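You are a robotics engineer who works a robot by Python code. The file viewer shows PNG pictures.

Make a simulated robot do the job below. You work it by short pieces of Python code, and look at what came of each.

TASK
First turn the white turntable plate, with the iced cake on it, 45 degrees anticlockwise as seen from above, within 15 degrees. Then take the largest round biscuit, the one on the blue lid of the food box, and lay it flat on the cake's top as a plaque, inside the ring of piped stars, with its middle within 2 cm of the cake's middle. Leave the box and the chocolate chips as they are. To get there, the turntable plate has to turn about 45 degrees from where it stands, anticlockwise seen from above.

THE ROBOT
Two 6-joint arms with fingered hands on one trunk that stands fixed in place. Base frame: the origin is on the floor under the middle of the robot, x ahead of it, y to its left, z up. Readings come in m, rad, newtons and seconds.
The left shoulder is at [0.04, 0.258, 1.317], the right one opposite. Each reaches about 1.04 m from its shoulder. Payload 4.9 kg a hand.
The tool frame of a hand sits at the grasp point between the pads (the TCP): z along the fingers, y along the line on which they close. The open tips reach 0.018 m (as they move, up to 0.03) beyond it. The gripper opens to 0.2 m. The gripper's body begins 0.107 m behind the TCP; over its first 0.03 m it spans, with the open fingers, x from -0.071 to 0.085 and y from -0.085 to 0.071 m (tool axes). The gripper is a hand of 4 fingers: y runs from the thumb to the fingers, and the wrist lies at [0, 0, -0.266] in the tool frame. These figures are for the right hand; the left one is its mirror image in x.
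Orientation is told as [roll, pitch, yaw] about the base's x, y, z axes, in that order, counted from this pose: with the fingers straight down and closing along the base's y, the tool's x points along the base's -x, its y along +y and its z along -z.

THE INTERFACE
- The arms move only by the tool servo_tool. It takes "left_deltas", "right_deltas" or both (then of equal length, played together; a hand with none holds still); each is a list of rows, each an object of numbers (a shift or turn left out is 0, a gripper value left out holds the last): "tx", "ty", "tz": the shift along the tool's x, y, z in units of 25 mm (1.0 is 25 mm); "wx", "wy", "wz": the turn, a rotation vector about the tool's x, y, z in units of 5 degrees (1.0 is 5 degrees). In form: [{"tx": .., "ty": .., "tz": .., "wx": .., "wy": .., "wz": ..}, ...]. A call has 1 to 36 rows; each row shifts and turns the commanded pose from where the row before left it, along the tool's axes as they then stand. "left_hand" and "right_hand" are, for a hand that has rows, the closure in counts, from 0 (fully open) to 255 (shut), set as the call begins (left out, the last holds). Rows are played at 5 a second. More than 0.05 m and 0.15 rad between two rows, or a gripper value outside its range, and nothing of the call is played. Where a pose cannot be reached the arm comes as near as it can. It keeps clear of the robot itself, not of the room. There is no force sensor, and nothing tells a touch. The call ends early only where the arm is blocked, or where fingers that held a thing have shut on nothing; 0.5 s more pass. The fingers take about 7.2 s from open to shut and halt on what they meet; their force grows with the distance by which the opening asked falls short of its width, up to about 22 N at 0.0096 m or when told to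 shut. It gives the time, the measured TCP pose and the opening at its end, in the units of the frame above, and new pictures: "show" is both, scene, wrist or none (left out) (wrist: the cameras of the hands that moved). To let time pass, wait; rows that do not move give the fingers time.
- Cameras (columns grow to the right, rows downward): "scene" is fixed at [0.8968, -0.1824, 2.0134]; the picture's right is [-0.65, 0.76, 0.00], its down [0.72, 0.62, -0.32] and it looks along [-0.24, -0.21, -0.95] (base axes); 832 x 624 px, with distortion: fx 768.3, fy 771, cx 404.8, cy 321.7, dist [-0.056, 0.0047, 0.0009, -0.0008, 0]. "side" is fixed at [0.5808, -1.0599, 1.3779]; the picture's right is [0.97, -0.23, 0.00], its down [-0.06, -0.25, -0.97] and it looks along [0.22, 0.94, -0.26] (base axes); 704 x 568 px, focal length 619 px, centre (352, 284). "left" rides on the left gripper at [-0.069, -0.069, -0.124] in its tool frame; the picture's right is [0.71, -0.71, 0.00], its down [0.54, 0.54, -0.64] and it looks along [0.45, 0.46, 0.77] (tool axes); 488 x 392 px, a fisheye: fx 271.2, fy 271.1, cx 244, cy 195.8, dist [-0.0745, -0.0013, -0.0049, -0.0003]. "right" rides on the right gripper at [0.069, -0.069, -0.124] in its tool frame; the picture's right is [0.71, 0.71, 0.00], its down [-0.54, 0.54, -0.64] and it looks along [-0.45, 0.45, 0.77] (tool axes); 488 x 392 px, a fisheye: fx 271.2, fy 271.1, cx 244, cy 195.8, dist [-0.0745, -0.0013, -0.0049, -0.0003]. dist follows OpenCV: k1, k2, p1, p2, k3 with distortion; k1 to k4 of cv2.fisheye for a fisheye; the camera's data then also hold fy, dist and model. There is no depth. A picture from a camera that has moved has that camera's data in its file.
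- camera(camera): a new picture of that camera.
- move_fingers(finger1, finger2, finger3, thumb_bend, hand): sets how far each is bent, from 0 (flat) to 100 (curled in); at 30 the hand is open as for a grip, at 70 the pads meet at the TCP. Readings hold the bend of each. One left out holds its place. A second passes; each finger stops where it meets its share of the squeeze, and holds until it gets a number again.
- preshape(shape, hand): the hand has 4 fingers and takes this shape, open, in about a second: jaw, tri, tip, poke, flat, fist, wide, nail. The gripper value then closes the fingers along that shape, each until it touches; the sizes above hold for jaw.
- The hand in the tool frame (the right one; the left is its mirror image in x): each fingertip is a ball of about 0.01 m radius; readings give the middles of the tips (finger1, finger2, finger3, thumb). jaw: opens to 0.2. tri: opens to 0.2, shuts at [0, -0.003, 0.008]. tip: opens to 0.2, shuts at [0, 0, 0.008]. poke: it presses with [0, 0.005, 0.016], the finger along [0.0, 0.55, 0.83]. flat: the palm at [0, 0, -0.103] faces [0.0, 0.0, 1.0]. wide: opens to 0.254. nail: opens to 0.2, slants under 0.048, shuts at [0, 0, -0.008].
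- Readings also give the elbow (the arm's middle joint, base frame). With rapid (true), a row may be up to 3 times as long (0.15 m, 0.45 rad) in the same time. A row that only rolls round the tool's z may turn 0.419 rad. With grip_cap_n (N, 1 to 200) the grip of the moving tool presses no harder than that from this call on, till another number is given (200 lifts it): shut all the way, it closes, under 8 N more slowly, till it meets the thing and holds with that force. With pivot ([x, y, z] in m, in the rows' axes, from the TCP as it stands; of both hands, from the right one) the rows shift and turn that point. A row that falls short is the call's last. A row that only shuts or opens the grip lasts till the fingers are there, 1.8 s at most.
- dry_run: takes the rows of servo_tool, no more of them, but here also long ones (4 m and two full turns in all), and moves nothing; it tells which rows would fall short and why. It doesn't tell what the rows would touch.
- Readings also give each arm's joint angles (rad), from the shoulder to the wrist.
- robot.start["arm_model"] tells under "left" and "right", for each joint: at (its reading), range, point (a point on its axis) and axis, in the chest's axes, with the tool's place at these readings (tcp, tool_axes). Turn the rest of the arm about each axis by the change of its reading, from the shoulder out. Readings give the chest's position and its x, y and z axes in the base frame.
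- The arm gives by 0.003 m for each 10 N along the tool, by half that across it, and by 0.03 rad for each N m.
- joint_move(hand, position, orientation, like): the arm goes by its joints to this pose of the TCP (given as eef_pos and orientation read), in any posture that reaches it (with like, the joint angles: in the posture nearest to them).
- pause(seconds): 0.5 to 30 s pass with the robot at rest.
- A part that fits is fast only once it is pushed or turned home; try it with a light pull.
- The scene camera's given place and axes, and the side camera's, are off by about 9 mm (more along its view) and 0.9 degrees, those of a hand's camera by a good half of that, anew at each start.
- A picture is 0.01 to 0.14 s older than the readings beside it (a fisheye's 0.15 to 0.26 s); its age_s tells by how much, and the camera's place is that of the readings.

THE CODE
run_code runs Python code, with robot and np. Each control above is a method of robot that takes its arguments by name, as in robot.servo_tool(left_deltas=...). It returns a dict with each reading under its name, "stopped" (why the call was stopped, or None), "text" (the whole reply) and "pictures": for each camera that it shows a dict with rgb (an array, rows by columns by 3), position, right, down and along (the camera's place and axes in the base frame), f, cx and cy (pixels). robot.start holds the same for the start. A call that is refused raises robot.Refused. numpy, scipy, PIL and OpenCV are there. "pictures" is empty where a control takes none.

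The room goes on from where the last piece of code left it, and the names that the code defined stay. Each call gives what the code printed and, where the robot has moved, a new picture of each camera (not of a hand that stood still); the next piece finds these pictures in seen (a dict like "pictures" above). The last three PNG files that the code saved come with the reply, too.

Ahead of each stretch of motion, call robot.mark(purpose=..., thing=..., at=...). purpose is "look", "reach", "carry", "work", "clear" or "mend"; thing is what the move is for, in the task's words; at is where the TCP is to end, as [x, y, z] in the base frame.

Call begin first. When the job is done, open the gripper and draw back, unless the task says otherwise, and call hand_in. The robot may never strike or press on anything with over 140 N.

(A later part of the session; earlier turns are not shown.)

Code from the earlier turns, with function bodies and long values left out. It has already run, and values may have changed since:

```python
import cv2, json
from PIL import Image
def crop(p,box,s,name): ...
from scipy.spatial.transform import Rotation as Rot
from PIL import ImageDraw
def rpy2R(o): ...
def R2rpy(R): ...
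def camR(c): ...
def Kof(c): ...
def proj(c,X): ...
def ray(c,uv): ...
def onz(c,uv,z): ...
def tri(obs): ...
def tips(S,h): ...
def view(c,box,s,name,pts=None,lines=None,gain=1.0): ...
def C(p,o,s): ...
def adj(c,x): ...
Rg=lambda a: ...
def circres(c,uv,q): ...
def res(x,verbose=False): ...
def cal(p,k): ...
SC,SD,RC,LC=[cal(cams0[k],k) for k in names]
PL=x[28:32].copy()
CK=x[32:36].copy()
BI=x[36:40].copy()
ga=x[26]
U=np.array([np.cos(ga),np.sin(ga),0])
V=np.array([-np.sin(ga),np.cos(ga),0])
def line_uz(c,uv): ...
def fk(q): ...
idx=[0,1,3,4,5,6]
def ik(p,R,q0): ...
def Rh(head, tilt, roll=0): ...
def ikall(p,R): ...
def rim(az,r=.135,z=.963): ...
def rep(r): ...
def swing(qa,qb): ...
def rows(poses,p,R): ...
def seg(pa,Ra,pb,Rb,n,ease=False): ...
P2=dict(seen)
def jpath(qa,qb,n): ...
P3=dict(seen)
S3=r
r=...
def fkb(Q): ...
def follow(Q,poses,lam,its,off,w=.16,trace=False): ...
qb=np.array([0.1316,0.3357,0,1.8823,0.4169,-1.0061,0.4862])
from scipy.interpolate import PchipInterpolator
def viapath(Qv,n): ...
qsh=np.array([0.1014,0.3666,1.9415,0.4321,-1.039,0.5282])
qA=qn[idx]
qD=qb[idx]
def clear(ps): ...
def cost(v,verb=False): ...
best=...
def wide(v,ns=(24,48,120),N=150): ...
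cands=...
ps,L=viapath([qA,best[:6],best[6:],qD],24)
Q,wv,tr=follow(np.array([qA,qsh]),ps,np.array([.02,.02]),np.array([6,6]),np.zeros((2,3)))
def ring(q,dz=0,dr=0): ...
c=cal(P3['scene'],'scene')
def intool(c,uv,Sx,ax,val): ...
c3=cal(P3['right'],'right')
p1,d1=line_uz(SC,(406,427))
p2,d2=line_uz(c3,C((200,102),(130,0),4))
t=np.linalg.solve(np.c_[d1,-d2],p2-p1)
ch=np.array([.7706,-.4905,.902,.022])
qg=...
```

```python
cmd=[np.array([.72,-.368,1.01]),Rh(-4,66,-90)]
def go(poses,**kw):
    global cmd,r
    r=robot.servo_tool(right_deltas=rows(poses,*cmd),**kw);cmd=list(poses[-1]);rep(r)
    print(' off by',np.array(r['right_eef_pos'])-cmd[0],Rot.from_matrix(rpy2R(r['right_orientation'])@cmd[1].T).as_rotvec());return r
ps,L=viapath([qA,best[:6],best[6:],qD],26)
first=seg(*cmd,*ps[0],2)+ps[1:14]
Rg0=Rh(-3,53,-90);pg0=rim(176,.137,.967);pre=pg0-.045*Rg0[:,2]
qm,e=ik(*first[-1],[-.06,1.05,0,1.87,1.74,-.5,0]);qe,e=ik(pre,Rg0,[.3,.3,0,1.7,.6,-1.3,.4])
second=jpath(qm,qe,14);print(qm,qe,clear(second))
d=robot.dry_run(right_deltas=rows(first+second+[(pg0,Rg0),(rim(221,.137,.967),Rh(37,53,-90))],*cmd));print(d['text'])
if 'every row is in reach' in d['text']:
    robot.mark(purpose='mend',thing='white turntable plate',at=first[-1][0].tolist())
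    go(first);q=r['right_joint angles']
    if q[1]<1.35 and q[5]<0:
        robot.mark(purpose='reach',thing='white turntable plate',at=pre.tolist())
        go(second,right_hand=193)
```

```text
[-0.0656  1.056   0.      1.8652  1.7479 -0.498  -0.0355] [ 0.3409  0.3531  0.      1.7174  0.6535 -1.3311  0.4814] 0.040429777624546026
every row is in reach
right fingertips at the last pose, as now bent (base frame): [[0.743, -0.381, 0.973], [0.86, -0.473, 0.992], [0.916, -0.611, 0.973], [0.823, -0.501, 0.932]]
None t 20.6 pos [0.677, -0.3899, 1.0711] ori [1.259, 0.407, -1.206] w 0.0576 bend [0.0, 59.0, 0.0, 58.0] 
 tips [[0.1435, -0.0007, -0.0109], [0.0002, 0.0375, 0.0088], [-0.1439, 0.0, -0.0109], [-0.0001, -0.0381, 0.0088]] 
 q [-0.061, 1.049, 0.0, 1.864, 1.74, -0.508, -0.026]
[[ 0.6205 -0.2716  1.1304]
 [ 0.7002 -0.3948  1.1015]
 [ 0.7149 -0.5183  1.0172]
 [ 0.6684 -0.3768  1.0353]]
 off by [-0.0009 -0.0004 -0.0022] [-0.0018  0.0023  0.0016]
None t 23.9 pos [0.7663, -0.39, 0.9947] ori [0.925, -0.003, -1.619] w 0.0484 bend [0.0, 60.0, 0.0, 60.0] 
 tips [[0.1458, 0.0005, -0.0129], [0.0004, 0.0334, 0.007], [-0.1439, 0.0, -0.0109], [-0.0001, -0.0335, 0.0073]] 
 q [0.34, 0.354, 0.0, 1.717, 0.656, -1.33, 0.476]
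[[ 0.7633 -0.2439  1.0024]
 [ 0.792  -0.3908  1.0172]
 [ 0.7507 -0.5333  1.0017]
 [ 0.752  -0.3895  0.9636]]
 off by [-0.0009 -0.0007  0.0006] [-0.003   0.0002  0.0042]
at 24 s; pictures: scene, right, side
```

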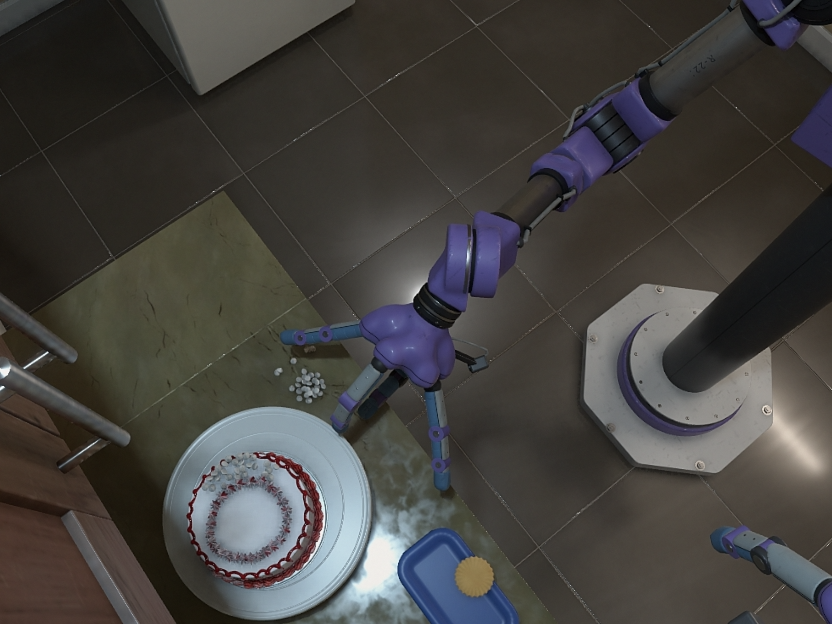

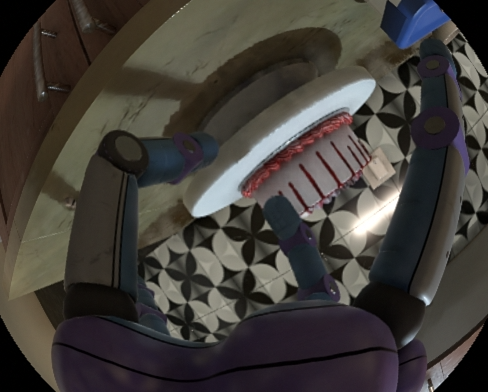

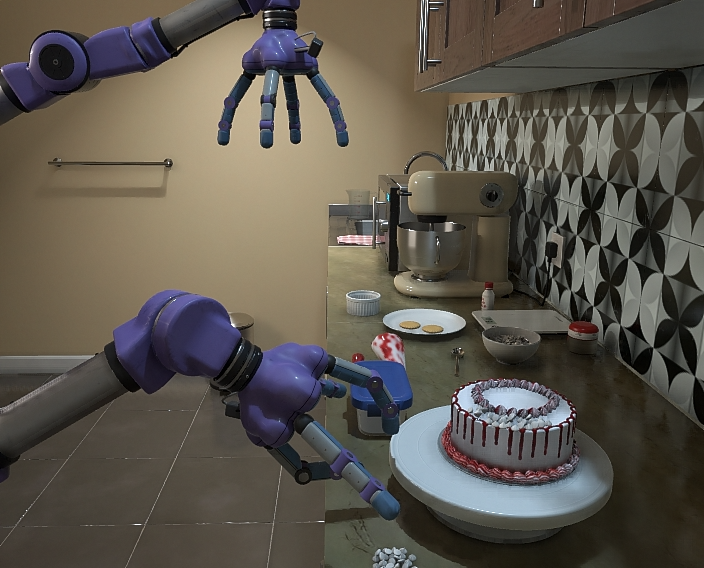

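```python
P5=dict(seen);S5=r
pg0=rim(176,.1355,.966)
robot.mark(purpose='reach',thing='white turntable plate',at=pg0.tolist())
go(seg(*cmd,pg0,Rg0,6,True),show='both');S6=r;P6=dict(r['pictures']);print(P6.keys())
c=cal(P6['right'],'right');view(c,(100,0,488,300),3,'a.png',proj(c,tips(r,'right')),[proj(c,ring(PL)),proj(c,ring(PL,-.018)),proj(c,ring(CK))],gain=1.3)
c=cal(P6['scene'],'scene');view(c,(150,330,520,624),3,'b.png',proj(c,tips(r,'right')),[proj(c,ring(PL))],gain=1.3)
```

```text
None t 25.4 pos [0.8045, -0.3913, 0.9646] ori [0.925, -0.003, -1.619] w 0.0484 bend [0.0, 60.0, 0.0, 60.0] 
 tips [[0.1458, 0.0005, -0.0129], [0.0004, 0.0334, 0.007], [-0.1439, 0.0, -0.0109], [-0.0001, -0.0335, 0.0073]] 
 q [0.412, 0.298, 0.0, 1.546, 0.593, -1.216, 0.379]
[[ 0.8015 -0.2452  0.9723]
 [ 0.8302 -0.3921  0.9871]
 [ 0.7889 -0.5346  0.9716]
 [ 0.7902 -0.3908  0.9335]]
 off by [-0.0001 -0.     -0.0014] [-0.003   0.0002  0.0042]
dict_keys(['scene', 'right'])
at 25 s; pictures: scene, right, side, a.png, b.png
```

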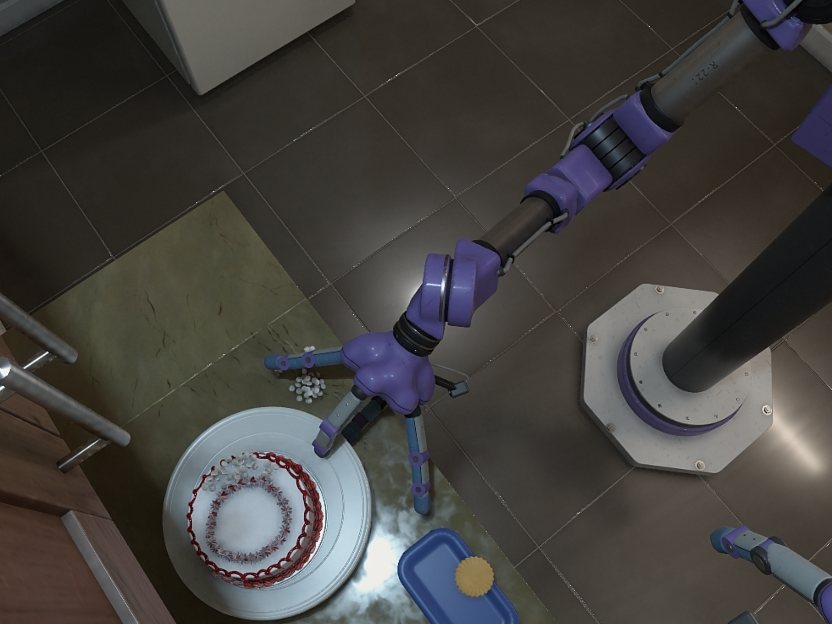

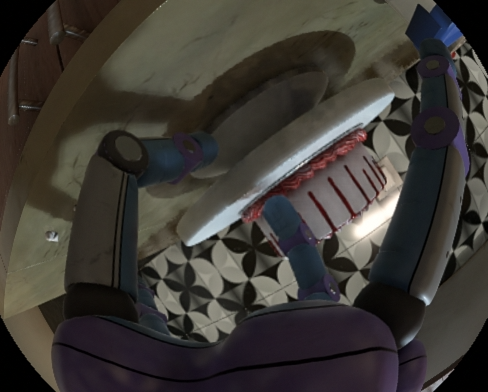

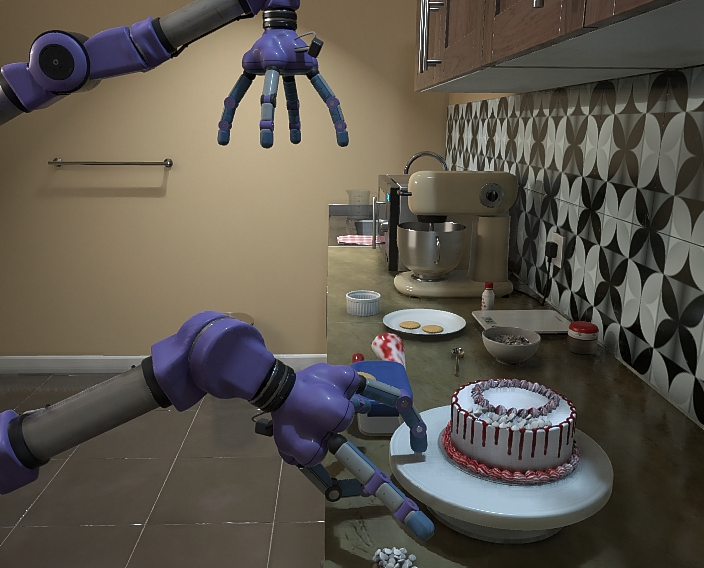

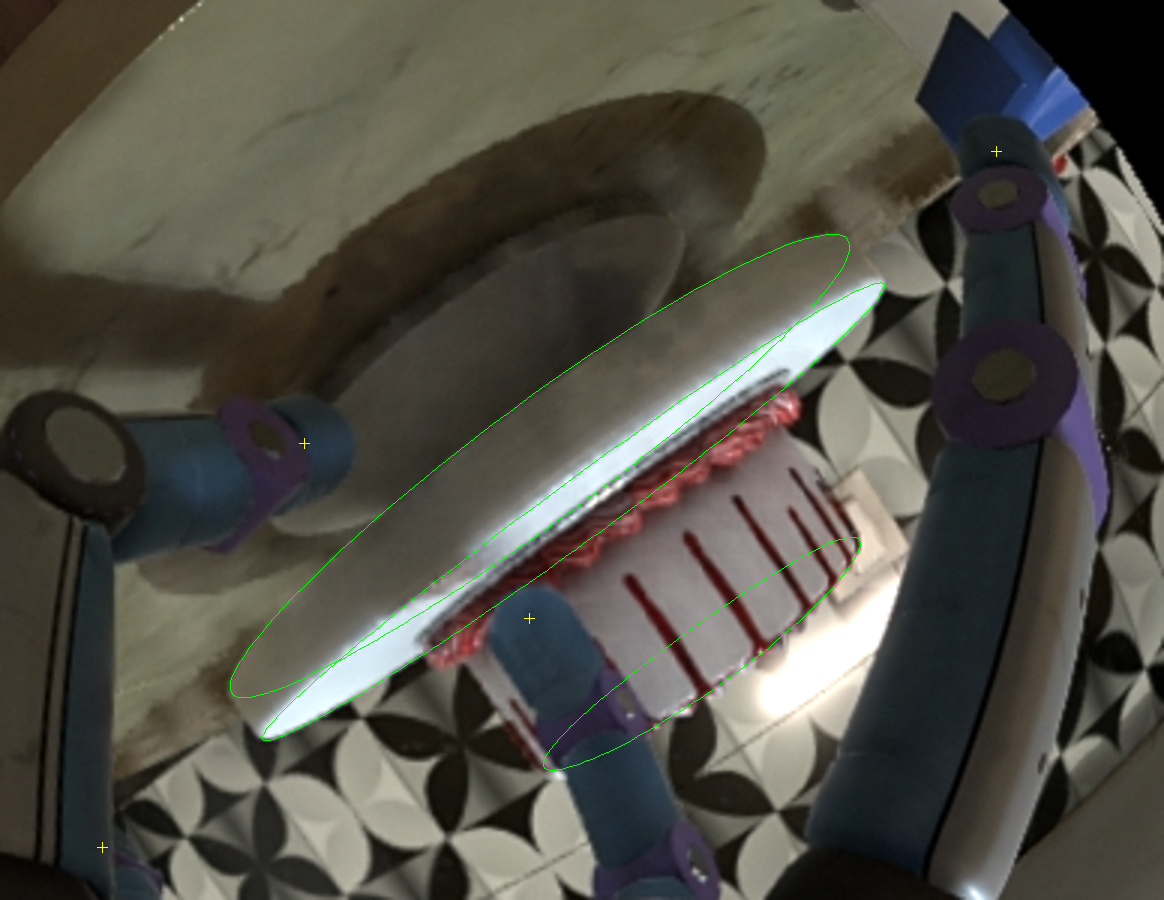

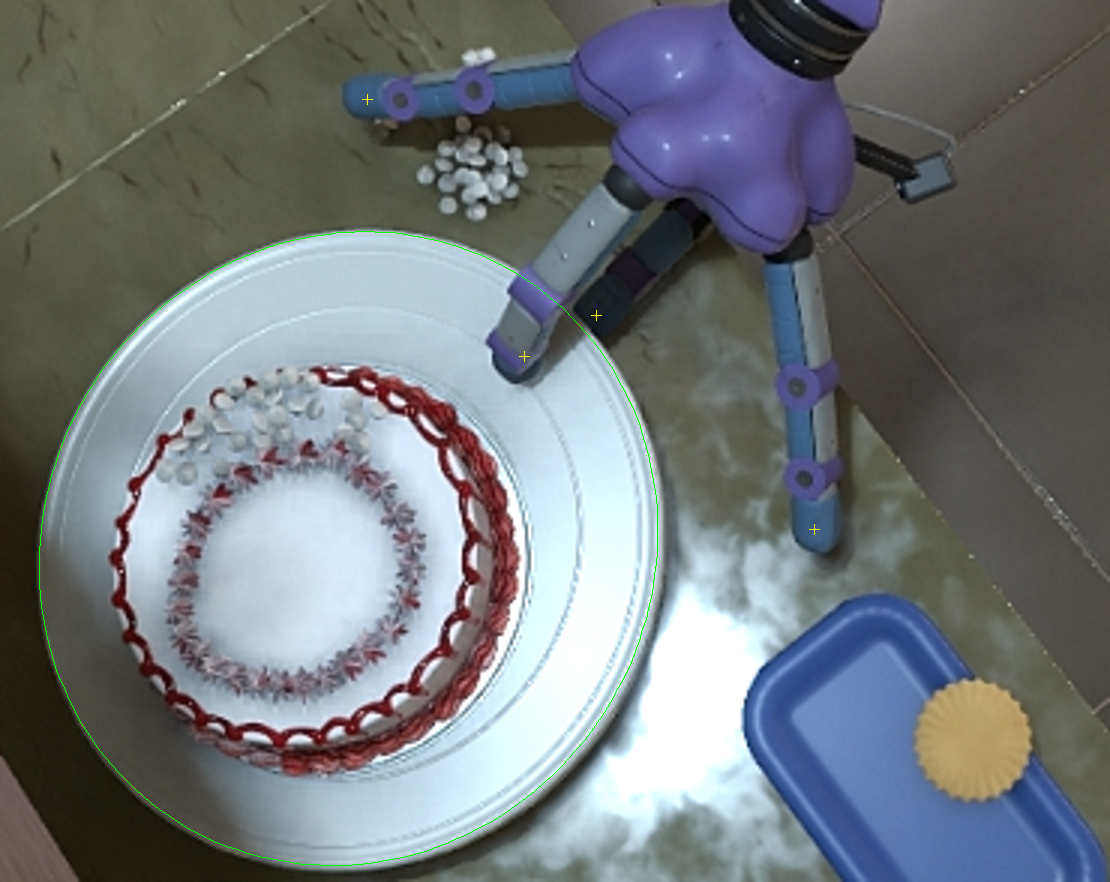

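```python
go([tuple(cmd)],right_hand=255,grip_cap_n=5)
c=robot.camera(camera='right');print({k:v for k,v in c.items() if k.startswith('right')})
```

```text
None t 27.2 pos [0.805, -0.39, 0.9666] ori [0.932, -0.002, -1.62] w 0.0223 bend [12.0, 65.0, 13.0, 65.0] 
 tips [[0.135, -0.0003, -0.0049], [0.0001, 0.0208, 0.0075], [-0.1345, 0.0007, -0.0035], [0.0003, -0.0216, 0.0082]] 
 q [0.41, 0.3, 0.0, 1.548, 0.59, -1.211, 0.377]
[[ 0.8075 -0.255   0.969 ]
 [ 0.8234 -0.3908  0.9788]
 [ 0.796  -0.5242  0.9695]
 [ 0.7987 -0.3894  0.9444]]
 off by [0.0004 0.0013 0.0006] [-0.0024 -0.0069  0.0032]
{}
at 27 s; pictures: scene, right, side
```

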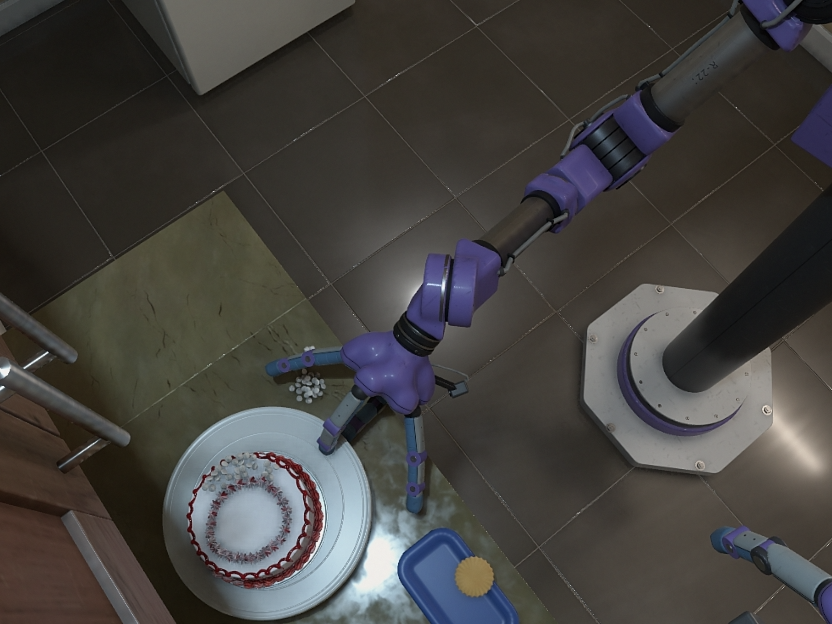

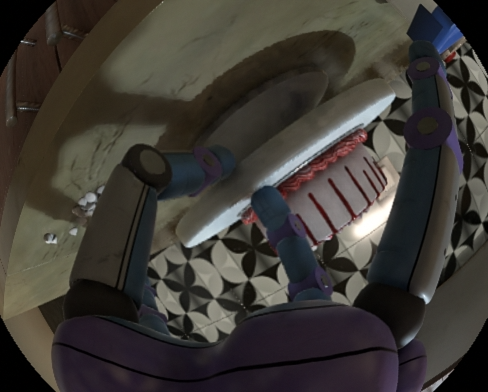

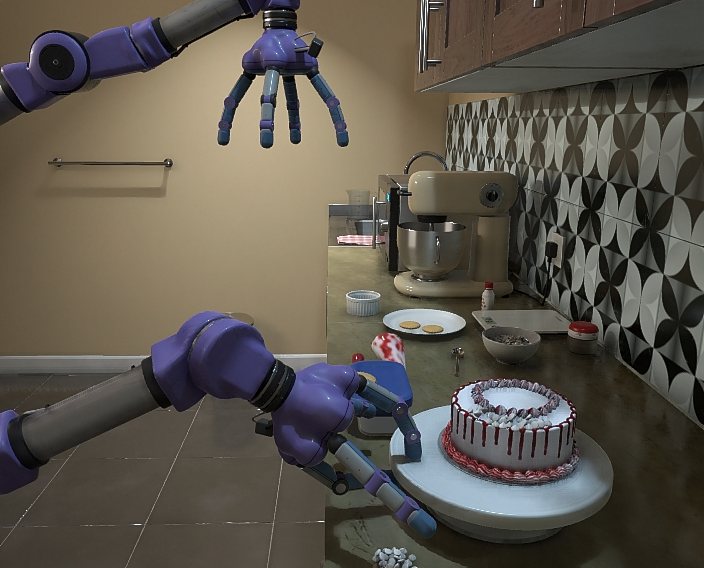

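```python
n=20;s=np.arange(1,n+1)/n;s=s*s*(3-2*s)
arc=[(rim(176+45*t,.1355,.966),Rh(-3+43*t,53,-90)) for t in s]
print(ik(*arc[-1],[.87,.54,0,.69,1.57,-1.44,-.77]))
d=robot.dry_run(right_deltas=rows(arc,*cmd));print(d['text'])
if 'every row is in reach' in d['text']:
    robot.mark(purpose='work',thing='white turntable plate',at=arc[-1][0].tolist())
    go(arc)
```

```text
(array([ 0.9407,  0.5315,  0.    ,  0.5696,  1.6021, -1.4649, -0.8712]), np.float64(1.8982929178855139e-13))
every row is in reach
right fingertips at the last pose, as now bent (base frame): [[0.748, -0.389, 0.968], [0.852, -0.478, 0.977], [0.922, -0.596, 0.968], [0.833, -0.494, 0.944]]
None t 31.5 pos [0.8375, -0.489, 0.9654] ori [0.93, -0.002, -0.875] w 0.0211 bend [23.0, 65.0, 22.0, 65.0] 
 tips [[0.121, 0.0005, 0.0027], [-0.0005, 0.0215, 0.0089], [-0.1217, -0.0003, 0.003], [-0.0001, -0.0197, 0.0077]] 
 q [0.937, 0.532, 0.0, 0.572, 1.607, -1.461, -0.874]
[[ 0.7618 -0.3946  0.9639]
 [ 0.8531 -0.4766  0.9773]
 [ 0.9172 -0.581   0.9636]
 [ 0.8333 -0.4927  0.945 ]]
 off by [-0.      0.0006 -0.0006] [ 0.0017 -0.0051 -0.0023]
at 32 s; pictures: scene, right, side
```

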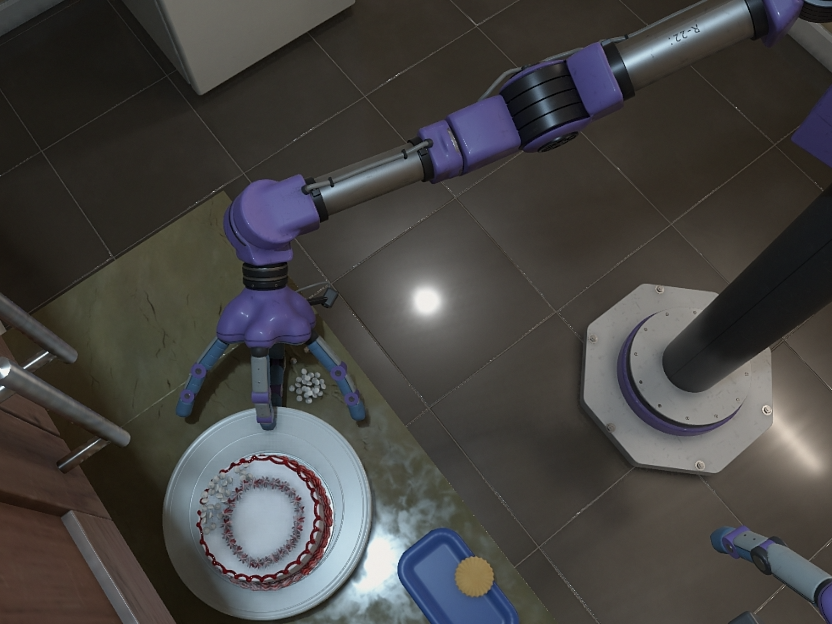

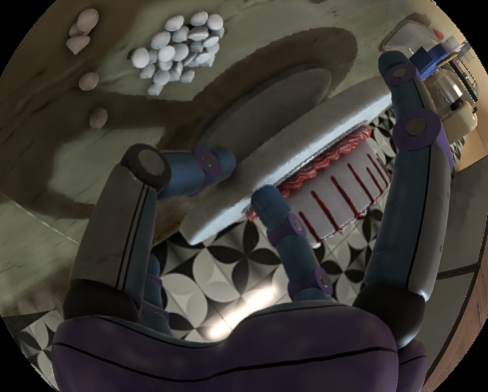

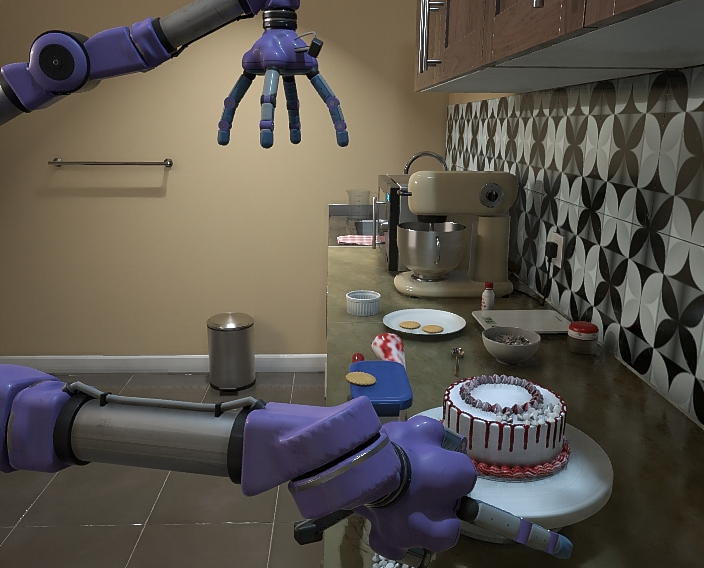

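```python
P7=dict(seen);S7=r
def ortho(c,ctr,z,half,px,ang=0):
    g=np.arange(-half,half+1e-9,px);a,b=np.meshgrid(g,-g);ca,sa=np.cos(ang),np.sin(ang)
    X=np.c_[ctr[0]+(ca*a-sa*b).ravel(),ctr[1]+(sa*a+ca*b).ravel(),np.full(a.size,z)]
    uv=proj(c,X).reshape(*a.shape,2).astype(np.float32)
    return cv2.remap(np.asarray(c['rgb']).astype(np.uint8),uv[...,0],uv[...,1],cv2.INTER_CUBIC),np.hypot(a,b)
def turn_of(pic):
    c=cal(pic,'scene');A,rr=ortho(SC,CK,CK[2],.08,.001);m=(rr<.074)&(rr>.04);A=cv2.GaussianBlur(A.astype(float),(0,0),1)[m];A=(A-A.mean(0))/A.std()
    def f(v):
        B=cv2.GaussianBlur(ortho(c,v[:2],CK[2],.08,.001,v[2])[0].astype(float),(0,0),1)[m];return ((B-B.mean(0))/B.std()-A).ravel()
    c0=[np.r_[PL[:2]+Rg(a)@(CK[:2]-PL[:2]),a] for a in np.radians(np.arange(-90,91,3))];v=min(c0,key=lambda v:(f(v)**2).sum())
    from scipy.optimize import minimize
    o=minimize(lambda v:(f(v)**2).mean(),v,method='Nelder-Mead',options=dict(initial_simplex=np.vstack([v,v+np.diag([.001,.001,.02])]),xatol=1e-4,fatol=1e-4))
    return o.x[:2],np.degrees(o.x[2]),o.fun
ck,ang,e=turn_of(P7['scene']);print(ck,ang,e)
c=cal(P7['scene'],'scene')
Image.fromarray(np.hstack([ortho(SC,CK,CK[2],.1,.0004)[0],ortho(c,ck,CK[2],.1,.0004)[0]])).save('a.png')
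im=Image.fromarray(ortho(c,ck,CK[2]+.004,.08,.00016)[0]);d=ImageDraw.Draw(im)
for rr in (.0255,.036,.046): k=rr/.00016;d.ellipse([500-k,500-k,500+k,500+k],outline=(0,255,0))
im.save('b.png')
view(c,(150,330,520,624),3,'c.png',proj(c,tips(r,'right')),[proj(c,ring(PL))],gain=1.3)
```

```text
[ 0.9509 -0.3868] 45.44350199589712 0.21699234934932235
at 32 s; pictures: a.png, b.png, c.png
```

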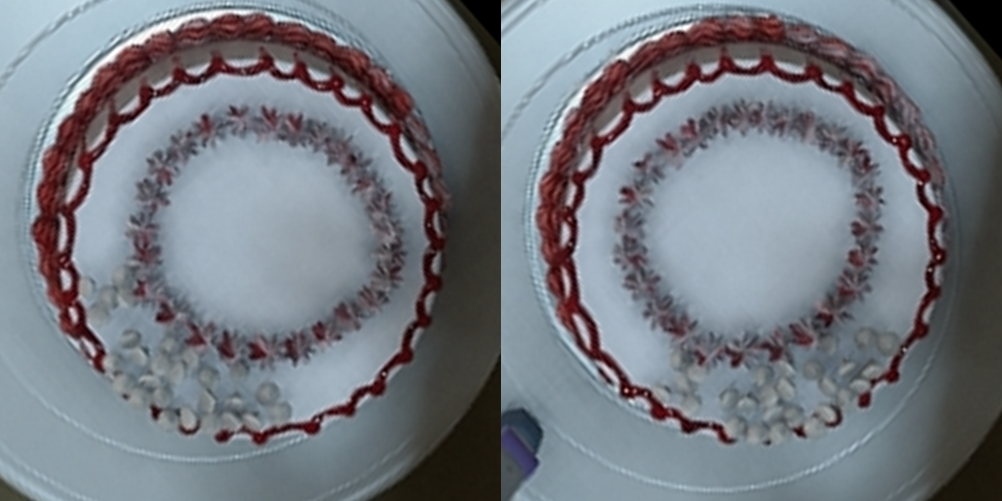

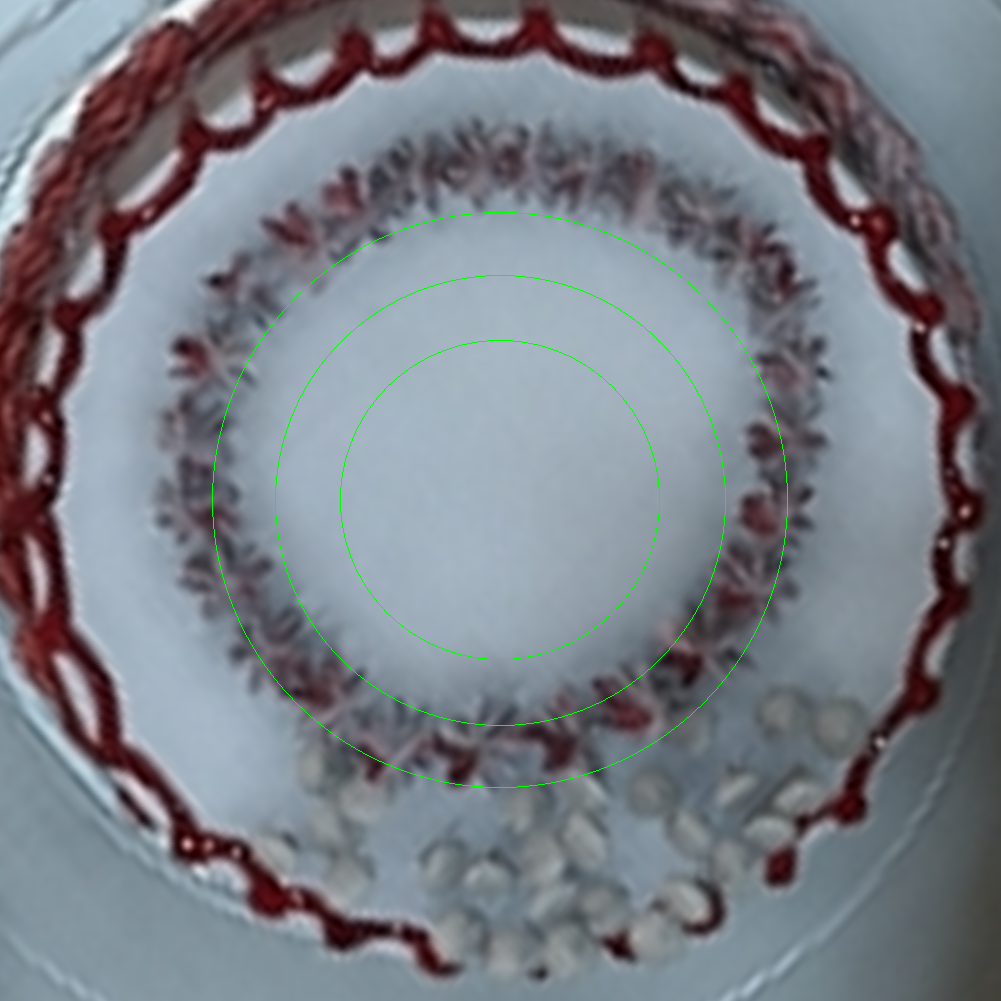

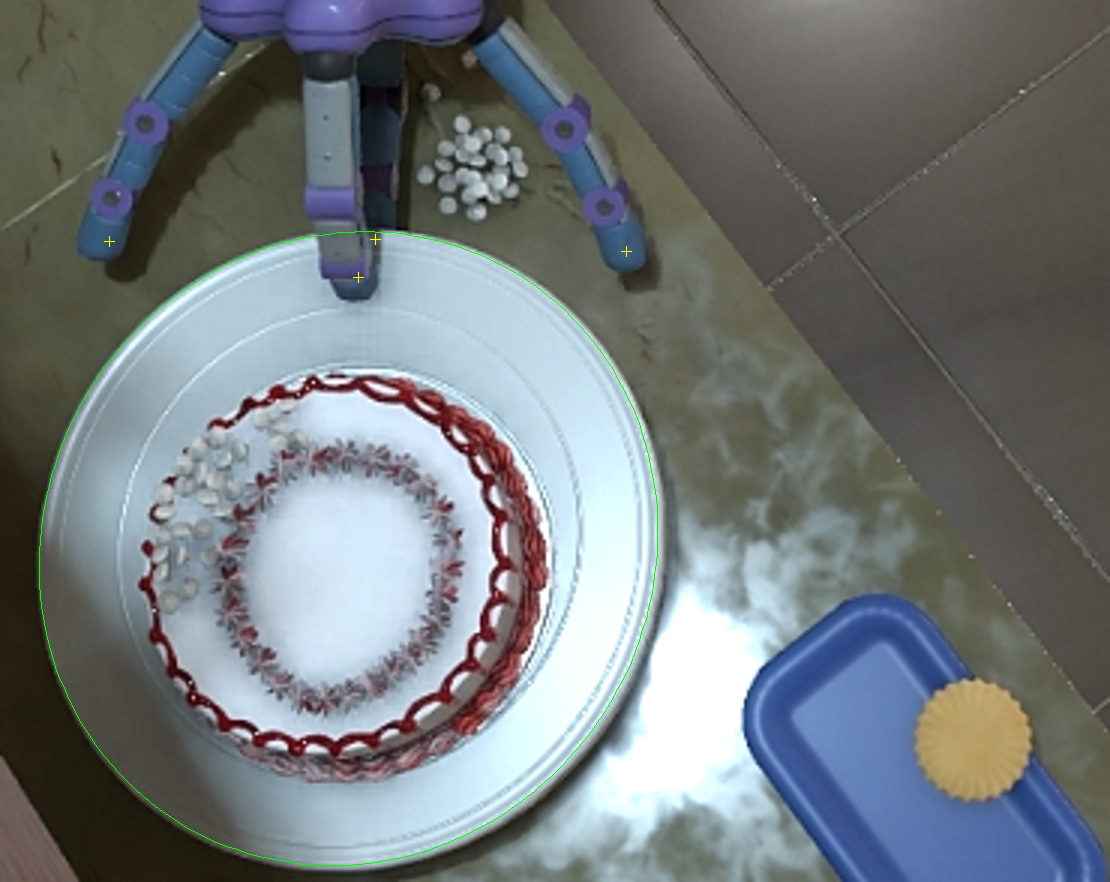

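```python
from scipy.interpolate import CubicSpline
CK2=np.r_[ck,CK[2:]]
def chain(*P): return np.vstack([np.linspace(a,b,5) for a,b in zip(P[:-1],P[1:])])
def handpts(op=.063,side=(.145,-.012)):
    h=op/2+.01;out=[]
    for s in (1,-1):
        out+=[chain((0,s*.05,-.11),(0,s*(h+.038),-.048),(0,s*(h+.021),-.01),(0,s*h,.008)),chain((s*.05,0,-.11),(s*side[0],0,side[1]))]
    return np.vstack(out+[[(.069,-.069,-.124),(.085,-.085,-.145)]])
def dists(poses,H):
    out=[]
    for p,R in poses:
        X=p+H@R.T;m=lambda a:np.maximum(0,a);u=X@U;v=X@V;z=X[:,2]
        out.append([np.hypot(m(.777-u),m(z-.912)).min(),
          np.hypot(m(np.hypot(*(X[:,:2]-PL[:2]).T)-.14),m(abs(z-.961)-.009)).min(),
          np.hypot(m(np.hypot(*(X[:,:2]-CK2[:2]).T)-.077),m(z-1.035)).min(),
          np.sqrt(m(abs(u-.866)-.05)**2+m(abs(v-.04)-.088)**2+m(z-.967)**2).min()])
    return np.round(np.array(out)-.011,3)
def spline(keys,n,ease=True):
    K=np.array(keys,float);f=PchipInterpolator(K[:,0],K[:,1:]);s=np.arange(1,n+1)/n
    if ease:s=.5*s+.5*s*s*(3-2*s)
    return [(v[:3],Rh(*v[3:])) for v in f(s)]
def steps(ps):
    a=np.array([list(w.values()) for w in rows(ps,*cmd)]);return np.linalg.norm(a[:,:3],axis=1).max()*.025,np.linalg.norm(a[:,3:],axis=1).max()*np.radians(5)
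hb=np.degrees(ga);Rb=Rh(hb,40,0)
preb=np.r_[BI[:2],.976]-.008*Rb[:,2]+np.array([0,0,.035])-.008*U
p0=cmd[0];p1=p0-.05*cmd[1][:,2]
path=spline([[0,*p0,40,53,-90],[.17,*p1,36,53,-87],[.55,.765,-.37,1.06,12,47,-48],[.85,.79,-.17,1.05,-7,41,-9],[1,*preb,hb,40,0]],26)
print(steps(path));print(dists(path,handpts(.05)).T);print(dists(path,handpts(.063,(.12,.003))).T)
q=np.array(r['right_joint angles'])
for p,R in path[::3]+path[-1:]:q,e=ik(p,R,q);print(q[idx],round(e,4))
print(robot.dry_run(right_deltas=rows(path,*cmd))['text'])
```

```text
(np.float64(0.036342802548131416), np.float64(0.08956031206700825))
[[0.008 0.013 0.018 0.024 0.03  0.037 0.045 0.055 0.066 0.078 0.089 0.096
  0.097 0.096 0.094 0.093 0.092 0.092 0.092 0.092 0.09  0.086 0.081 0.076
  0.071 0.066]
 [0.012 0.017 0.022 0.028 0.034 0.04  0.043 0.044 0.045 0.048 0.053 0.058
  0.063 0.067 0.069 0.073 0.08  0.09  0.102 0.112 0.119 0.123 0.124 0.124
  0.122 0.12 ]
 [0.045 0.053 0.061 0.068 0.074 0.079 0.08  0.079 0.078 0.077 0.078 0.082
  0.087 0.093 0.1   0.106 0.112 0.119 0.132 0.145 0.156 0.161 0.164 0.166
  0.167 0.167]
 [0.176 0.183 0.19  0.196 0.2   0.201 0.199 0.193 0.184 0.173 0.162 0.151
  0.14  0.131 0.121 0.11  0.09  0.081 0.07  0.064 0.062 0.058 0.052 0.045
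  0.039 0.033]]
[[0.003 0.008 0.013 0.019 0.025 0.032 0.04  0.05  0.061 0.073 0.084 0.085
  0.086 0.084 0.081 0.078 0.076 0.075 0.074 0.072 0.07  0.066 0.06  0.053
  0.047 0.041]
 [0.017 0.022 0.027 0.033 0.039 0.044 0.046 0.047 0.047 0.049 0.052 0.057
  0.062 0.065 0.067 0.071 0.078 0.088 0.099 0.109 0.116 0.119 0.12  0.12
  0.118 0.116]
 [0.041 0.049 0.057 0.064 0.07  0.075 0.076 0.076 0.075 0.075 0.077 0.081
  0.087 0.084 0.083 0.084 0.09  0.101 0.116 0.132 0.144 0.151 0.156 0.159
  0.161 0.161]
 [0.181 0.188 0.194 0.199 0.203 0.204 0.202 0.195 0.185 0.172 0.158 0.144
  0.131 0.118 0.105 0.092 0.084 0.083 0.071 0.064 0.062 0.058 0.052 0.045
  0.039 0.033]]
[ 0.9238  0.5452  0.6     1.6155 -1.4754 -0.8521] 0.0
[ 0.8323  0.5963  0.7598  1.6582 -1.4917 -0.7686] 0.0
[ 0.6958  0.6481  1.0074  1.6561 -1.4547 -0.6548] 0.0
[ 0.5419  0.6616  1.3675  1.4812 -1.4099 -0.4944] 0.0
[ 0.4986  0.5244  1.6398  1.1779 -1.5586 -0.3678] 0.0
[ 0.5326  0.2057  1.7291  0.8217 -1.7754 -0.4432] 0.0
[ 0.5905 -0.1623  1.6523  0.3738 -1.8232 -0.6751] 0.0
[ 0.6334 -0.3065  1.5299  0.14   -1.7626 -0.7853] 0.0
[ 0.6536 -0.3423  1.424   0.0359 -1.6833 -0.8236] 0.0
[ 0.6581 -0.3443  1.3986  0.0184 -1.6626 -0.8288] 0.0
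right hand would fall short: row 21, 22, 23, 24, 25, 26 (row 21: the arm would meet the robot's body; short by 0.008 m and 0.017 rad; no clear posture reaches the last pose from here; it does with the tool turned by [0.052, 0.262, 0.0] rad about the base axes)
right fingertips at the last pose, as now bent (base frame): [[0.722, -0.115, 0.936], [0.821, -0.114, 1.01], [0.905, -0.153, 1.093], [0.812, -0.154, 1.01]]
at 32 s; pictures: scene, side
```

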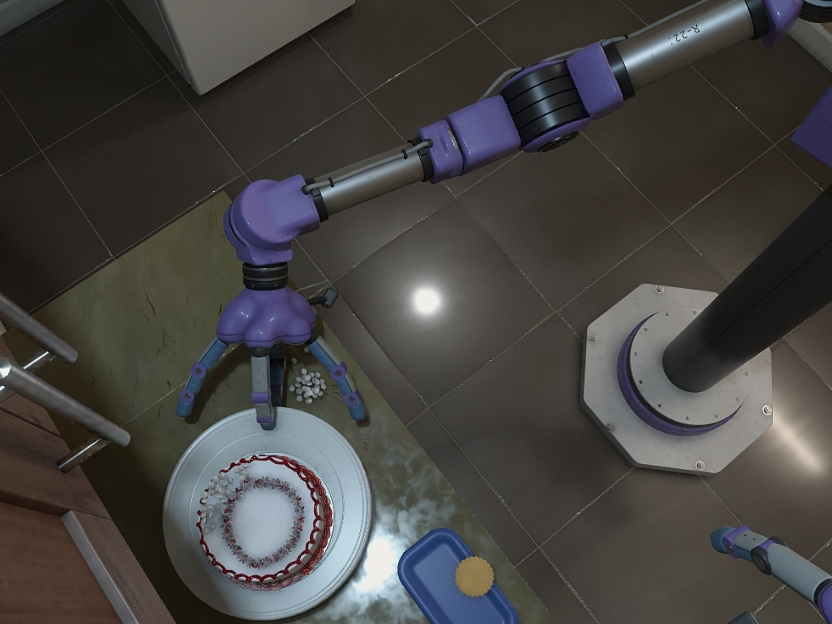

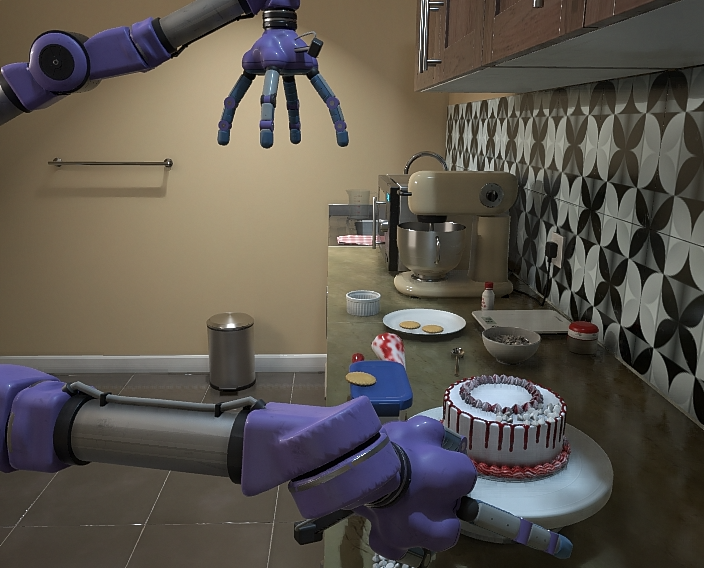

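```python
base=[path[5],path[11],path[16]]
for h in (-12,-8,-4,0,4):
    line=[]
    for t in (20,25,30,35,40):
        R=Rh(h,t,0);g=np.r_[BI[:2],.974]-.008*R[:,2];a=g+[0,0,.03]
        tx=robot.dry_run(right_deltas=rows(base+[(a,R),(g,R)],*cmd))['text']
        q,e=ik(a,R,[.65,-.3,0,1.4,0,-1.66,-.83])
        line.append((t,'ok' if 'every row' in tx else tx.split('short by')[1][:8],round(q[0],2),round(q[1],2)))
    print(h,[tuple(map(str,l)) for l in line])
for t in (31,33,34,35,36,38):
    R=Rh(-8,t,0);g=np.array([.948,-.380,1.049])-.008*R[:,2]
    q,e=ik(g,R,[1.1,.15,0,.7,.4,-1.3,-1.2])
    print(t,q[idx],round(e,4),robot.dry_run(right_deltas=rows(base+[(g+[-.02,0,.04],Rh(-8,t+2,0)),(g,R)],*cmd))['text'][:150].split('\n')[0])
```

```text
-12 [('20', 'ok', '0.97', '-0.23'), ('25', 'ok', '0.89', '-0.26'), ('30', 'ok', '0.81', '-0.28'), ('35', ' 0.013 m', '0.74', '-0.31'), ('40', ' 0.037 m', '0.67', '-0.33')]
-8 [('20', 'ok', '0.96', '-0.22'), ('25', 'ok', '0.88', '-0.24'), ('30', 'ok', '0.8', '-0.27'), ('35', ' 0.026 m', '0.73', '-0.29'), ('40', ' 0.027 m', '0.66', '-0.31')]
-4 [('20', 'ok', '0.95', '-0.21'), ('25', 'ok', '0.87', '-0.23'), ('30', 'ok', '0.8', '-0.25'), ('35', 'ok', '0.73', '-0.27'), ('40', ' 0.015 m', '0.66', '-0.29')]
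0 [('20', 'ok', '0.95', '-0.2'), ('25', 'ok', '0.87', '-0.22'), ('30', 'ok', '0.79', '-0.23'), ('35', 'ok', '0.72', '-0.25'), ('40', ' 0.014 m', '0.65', '-0.27')]
4 [('20', 'ok', '0.95', '-0.19'), ('25', 'ok', '0.87', '-0.2'), ('30', 'ok', '0.79', '-0.22'), ('35', 'ok', '0.72', '-0.23'), ('40', 'ok', '0.65', '-0.24')]
31 [ 1.4383  0.1326  0.1698  0.3595 -1.2525 -1.2137] 0.0017 right hand would fall short: row 5 (row 5: the arm is stretched; short by 0.003 m and 0.0 rad; no clear posture reaches the last pose from here; it do
33 [ 1.3055  0.135   0.4124  0.4081 -1.3508 -1.174 ] 0.0 every row is in reach
34 [ 1.2645  0.1361  0.484   0.4182 -1.3675 -1.1654] 0.0 every row is in reach
35 [ 1.2308  0.1372  0.5413  0.4243 -1.3755 -1.1601] 0.0 every row is in reach
36 [ 1.2013  0.1382  0.5902  0.4279 -1.3782 -1.1567] 0.0 every row is in reach
38 [ 1.1502  0.14    0.6721  0.4304 -1.3736 -1.1537] 0.0 every row is in reach
at 32 s; pictures: scene, side
```

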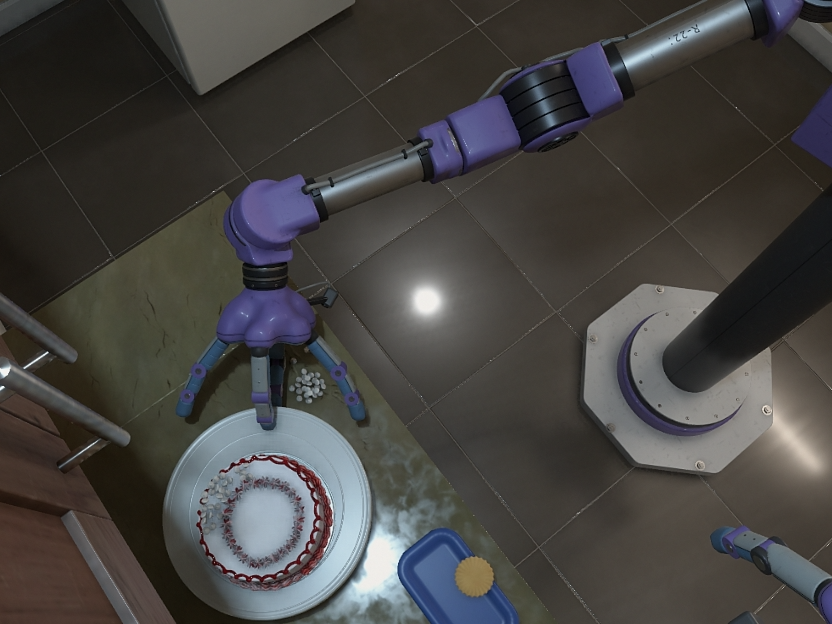

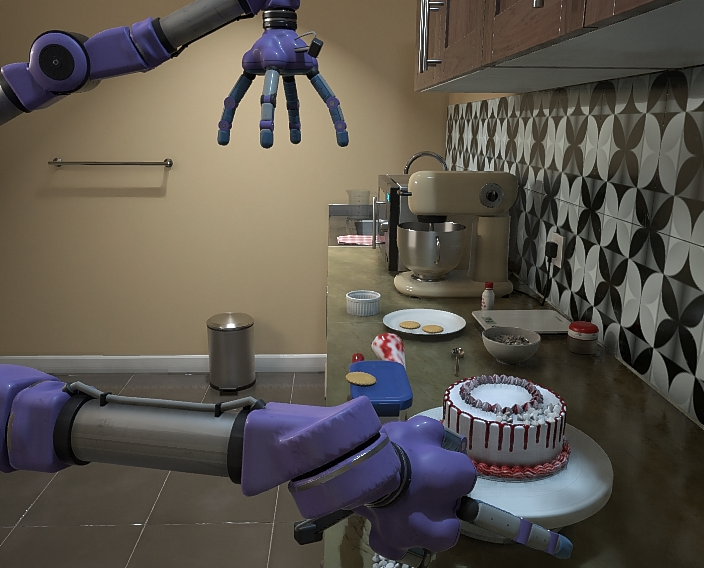

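```python
hb=-10.5;Rb=Rh(hb,29,0)
preb=np.r_[BI[:2],.976]-.008*Rb[:,2]+np.array([0,0,.022])-.002*U
path=spline([[0,*p0,40,53,-90],[.17,*p1,36,52,-87],[.53,.77,-.37,1.055,12,41,-48],[.83,.805,-.17,1.045,-6,31,-9],[1,*preb,hb,29,0]],26)
print(steps(path),dists(path[2:],handpts(.063)).min(0),dists(path[2:],handpts(.063,(.12,.003))).min(0))
d=robot.dry_run(right_deltas=rows(path,*cmd));print(d['text'])
if 'every row is in reach' in d['text']:
    robot.mark(purpose='clear',thing='white turntable plate',at=p0.tolist())
    go([tuple(cmd)],right_hand=205)
    if r['right_gripper_width']>.033:
        robot.mark(purpose='reach',thing='largest round biscuit',at=preb.tolist())
        go(path,right_hand=173)
```

```text
(np.float64(0.03742726367059911), np.float64(0.08994040262468497)) [0.013 0.027 0.057 0.02 ] [0.013 0.027 0.057 0.02 ]
every row is in reach
right fingertips at the last pose, as now bent (base frame): [[0.716, -0.116, 0.943], [0.827, -0.115, 0.997], [0.925, -0.155, 1.061], [0.819, -0.155, 0.997]]
None t 32.9 pos [0.837, -0.4895, 0.9654] ori [0.922, 0.0, -0.876] w 0.0392 bend [0.0, 62.0, 0.0, 62.0] 
 tips [[0.1453, -0.0004, -0.0121], [0.0004, 0.0306, 0.0088], [-0.1467, 0.0003, -0.0124], [0.0, -0.0289, 0.0081]] 
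 q [0.939, 0.531, 0.0, 0.572, 1.599, -1.463, -0.869]
[[ 0.7364 -0.3842  0.9724]
 [ 0.8563 -0.4729  0.9845]
 [ 0.9235 -0.6084  0.9731]
 [ 0.8285 -0.4965  0.9375]]
 off by [-0.0005  0.0001 -0.0006] [-0.0019  0.0023 -0.0033]
None t 38.5 pos [0.8189, -0.1347, 1.0039] ori [0.002, -0.506, -0.185] w 0.0631 bend [0.0, 57.0, 0.0, 57.0] 
 tips [[0.1466, 0.0001, -0.0127], [-0.0007, 0.0422, 0.0092], [-0.1467, 0.0003, -0.0124], [0.0005, -0.0422, 0.0086]] 
 q [0.808, -0.272, 0.0, 1.203, 0.243, -1.857, -0.719]
[[ 0.6868 -0.1099  0.944 ]
 [ 0.8316 -0.0941  0.9963]
 [ 0.9392 -0.1569  1.0858]
 [ 0.8148 -0.1769  0.9961]]
 off by [ 0.0004 -0.0003 -0.0011] [ 0.0017 -0.0002 -0.0008]
at 39 s; pictures: scene, right, side
```

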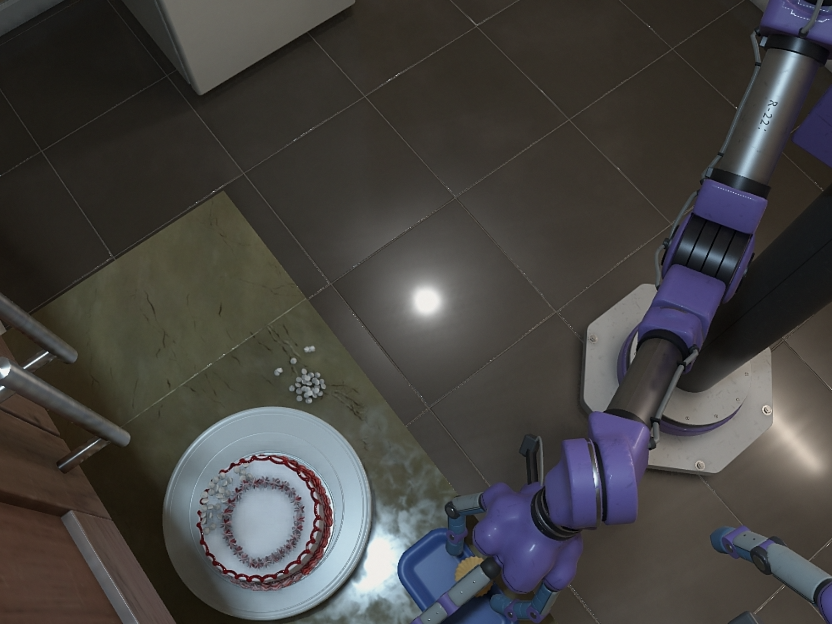

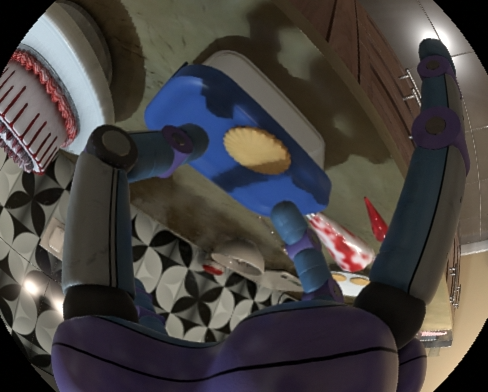

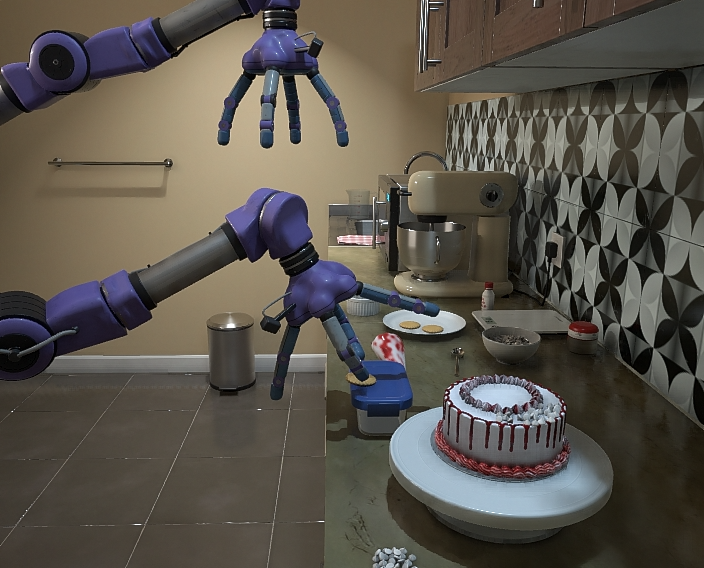

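```python
P8=dict(seen);S8=r
print(turn_of(P8['scene']))
c=cal(P8['right'],'right');view(c,(135,50,345,250),5.5,'a.png',proj(c,tips(r,'right')),[proj(c,ring(BI))],gain=1.5)
view(c,(210,110,305,190),12,'b.png',gain=1.3)
c=cal(P8['side'],'side');view(c,(320,320,425,445),9,'c.png',proj(c,tips(r,'right')),gain=1.5)
```

```text
(array([ 0.9508, -0.3868]), np.float64(45.69103343003676), np.float64(0.21878997025080857))
at 39 s; pictures: a.png, b.png, c.png
```

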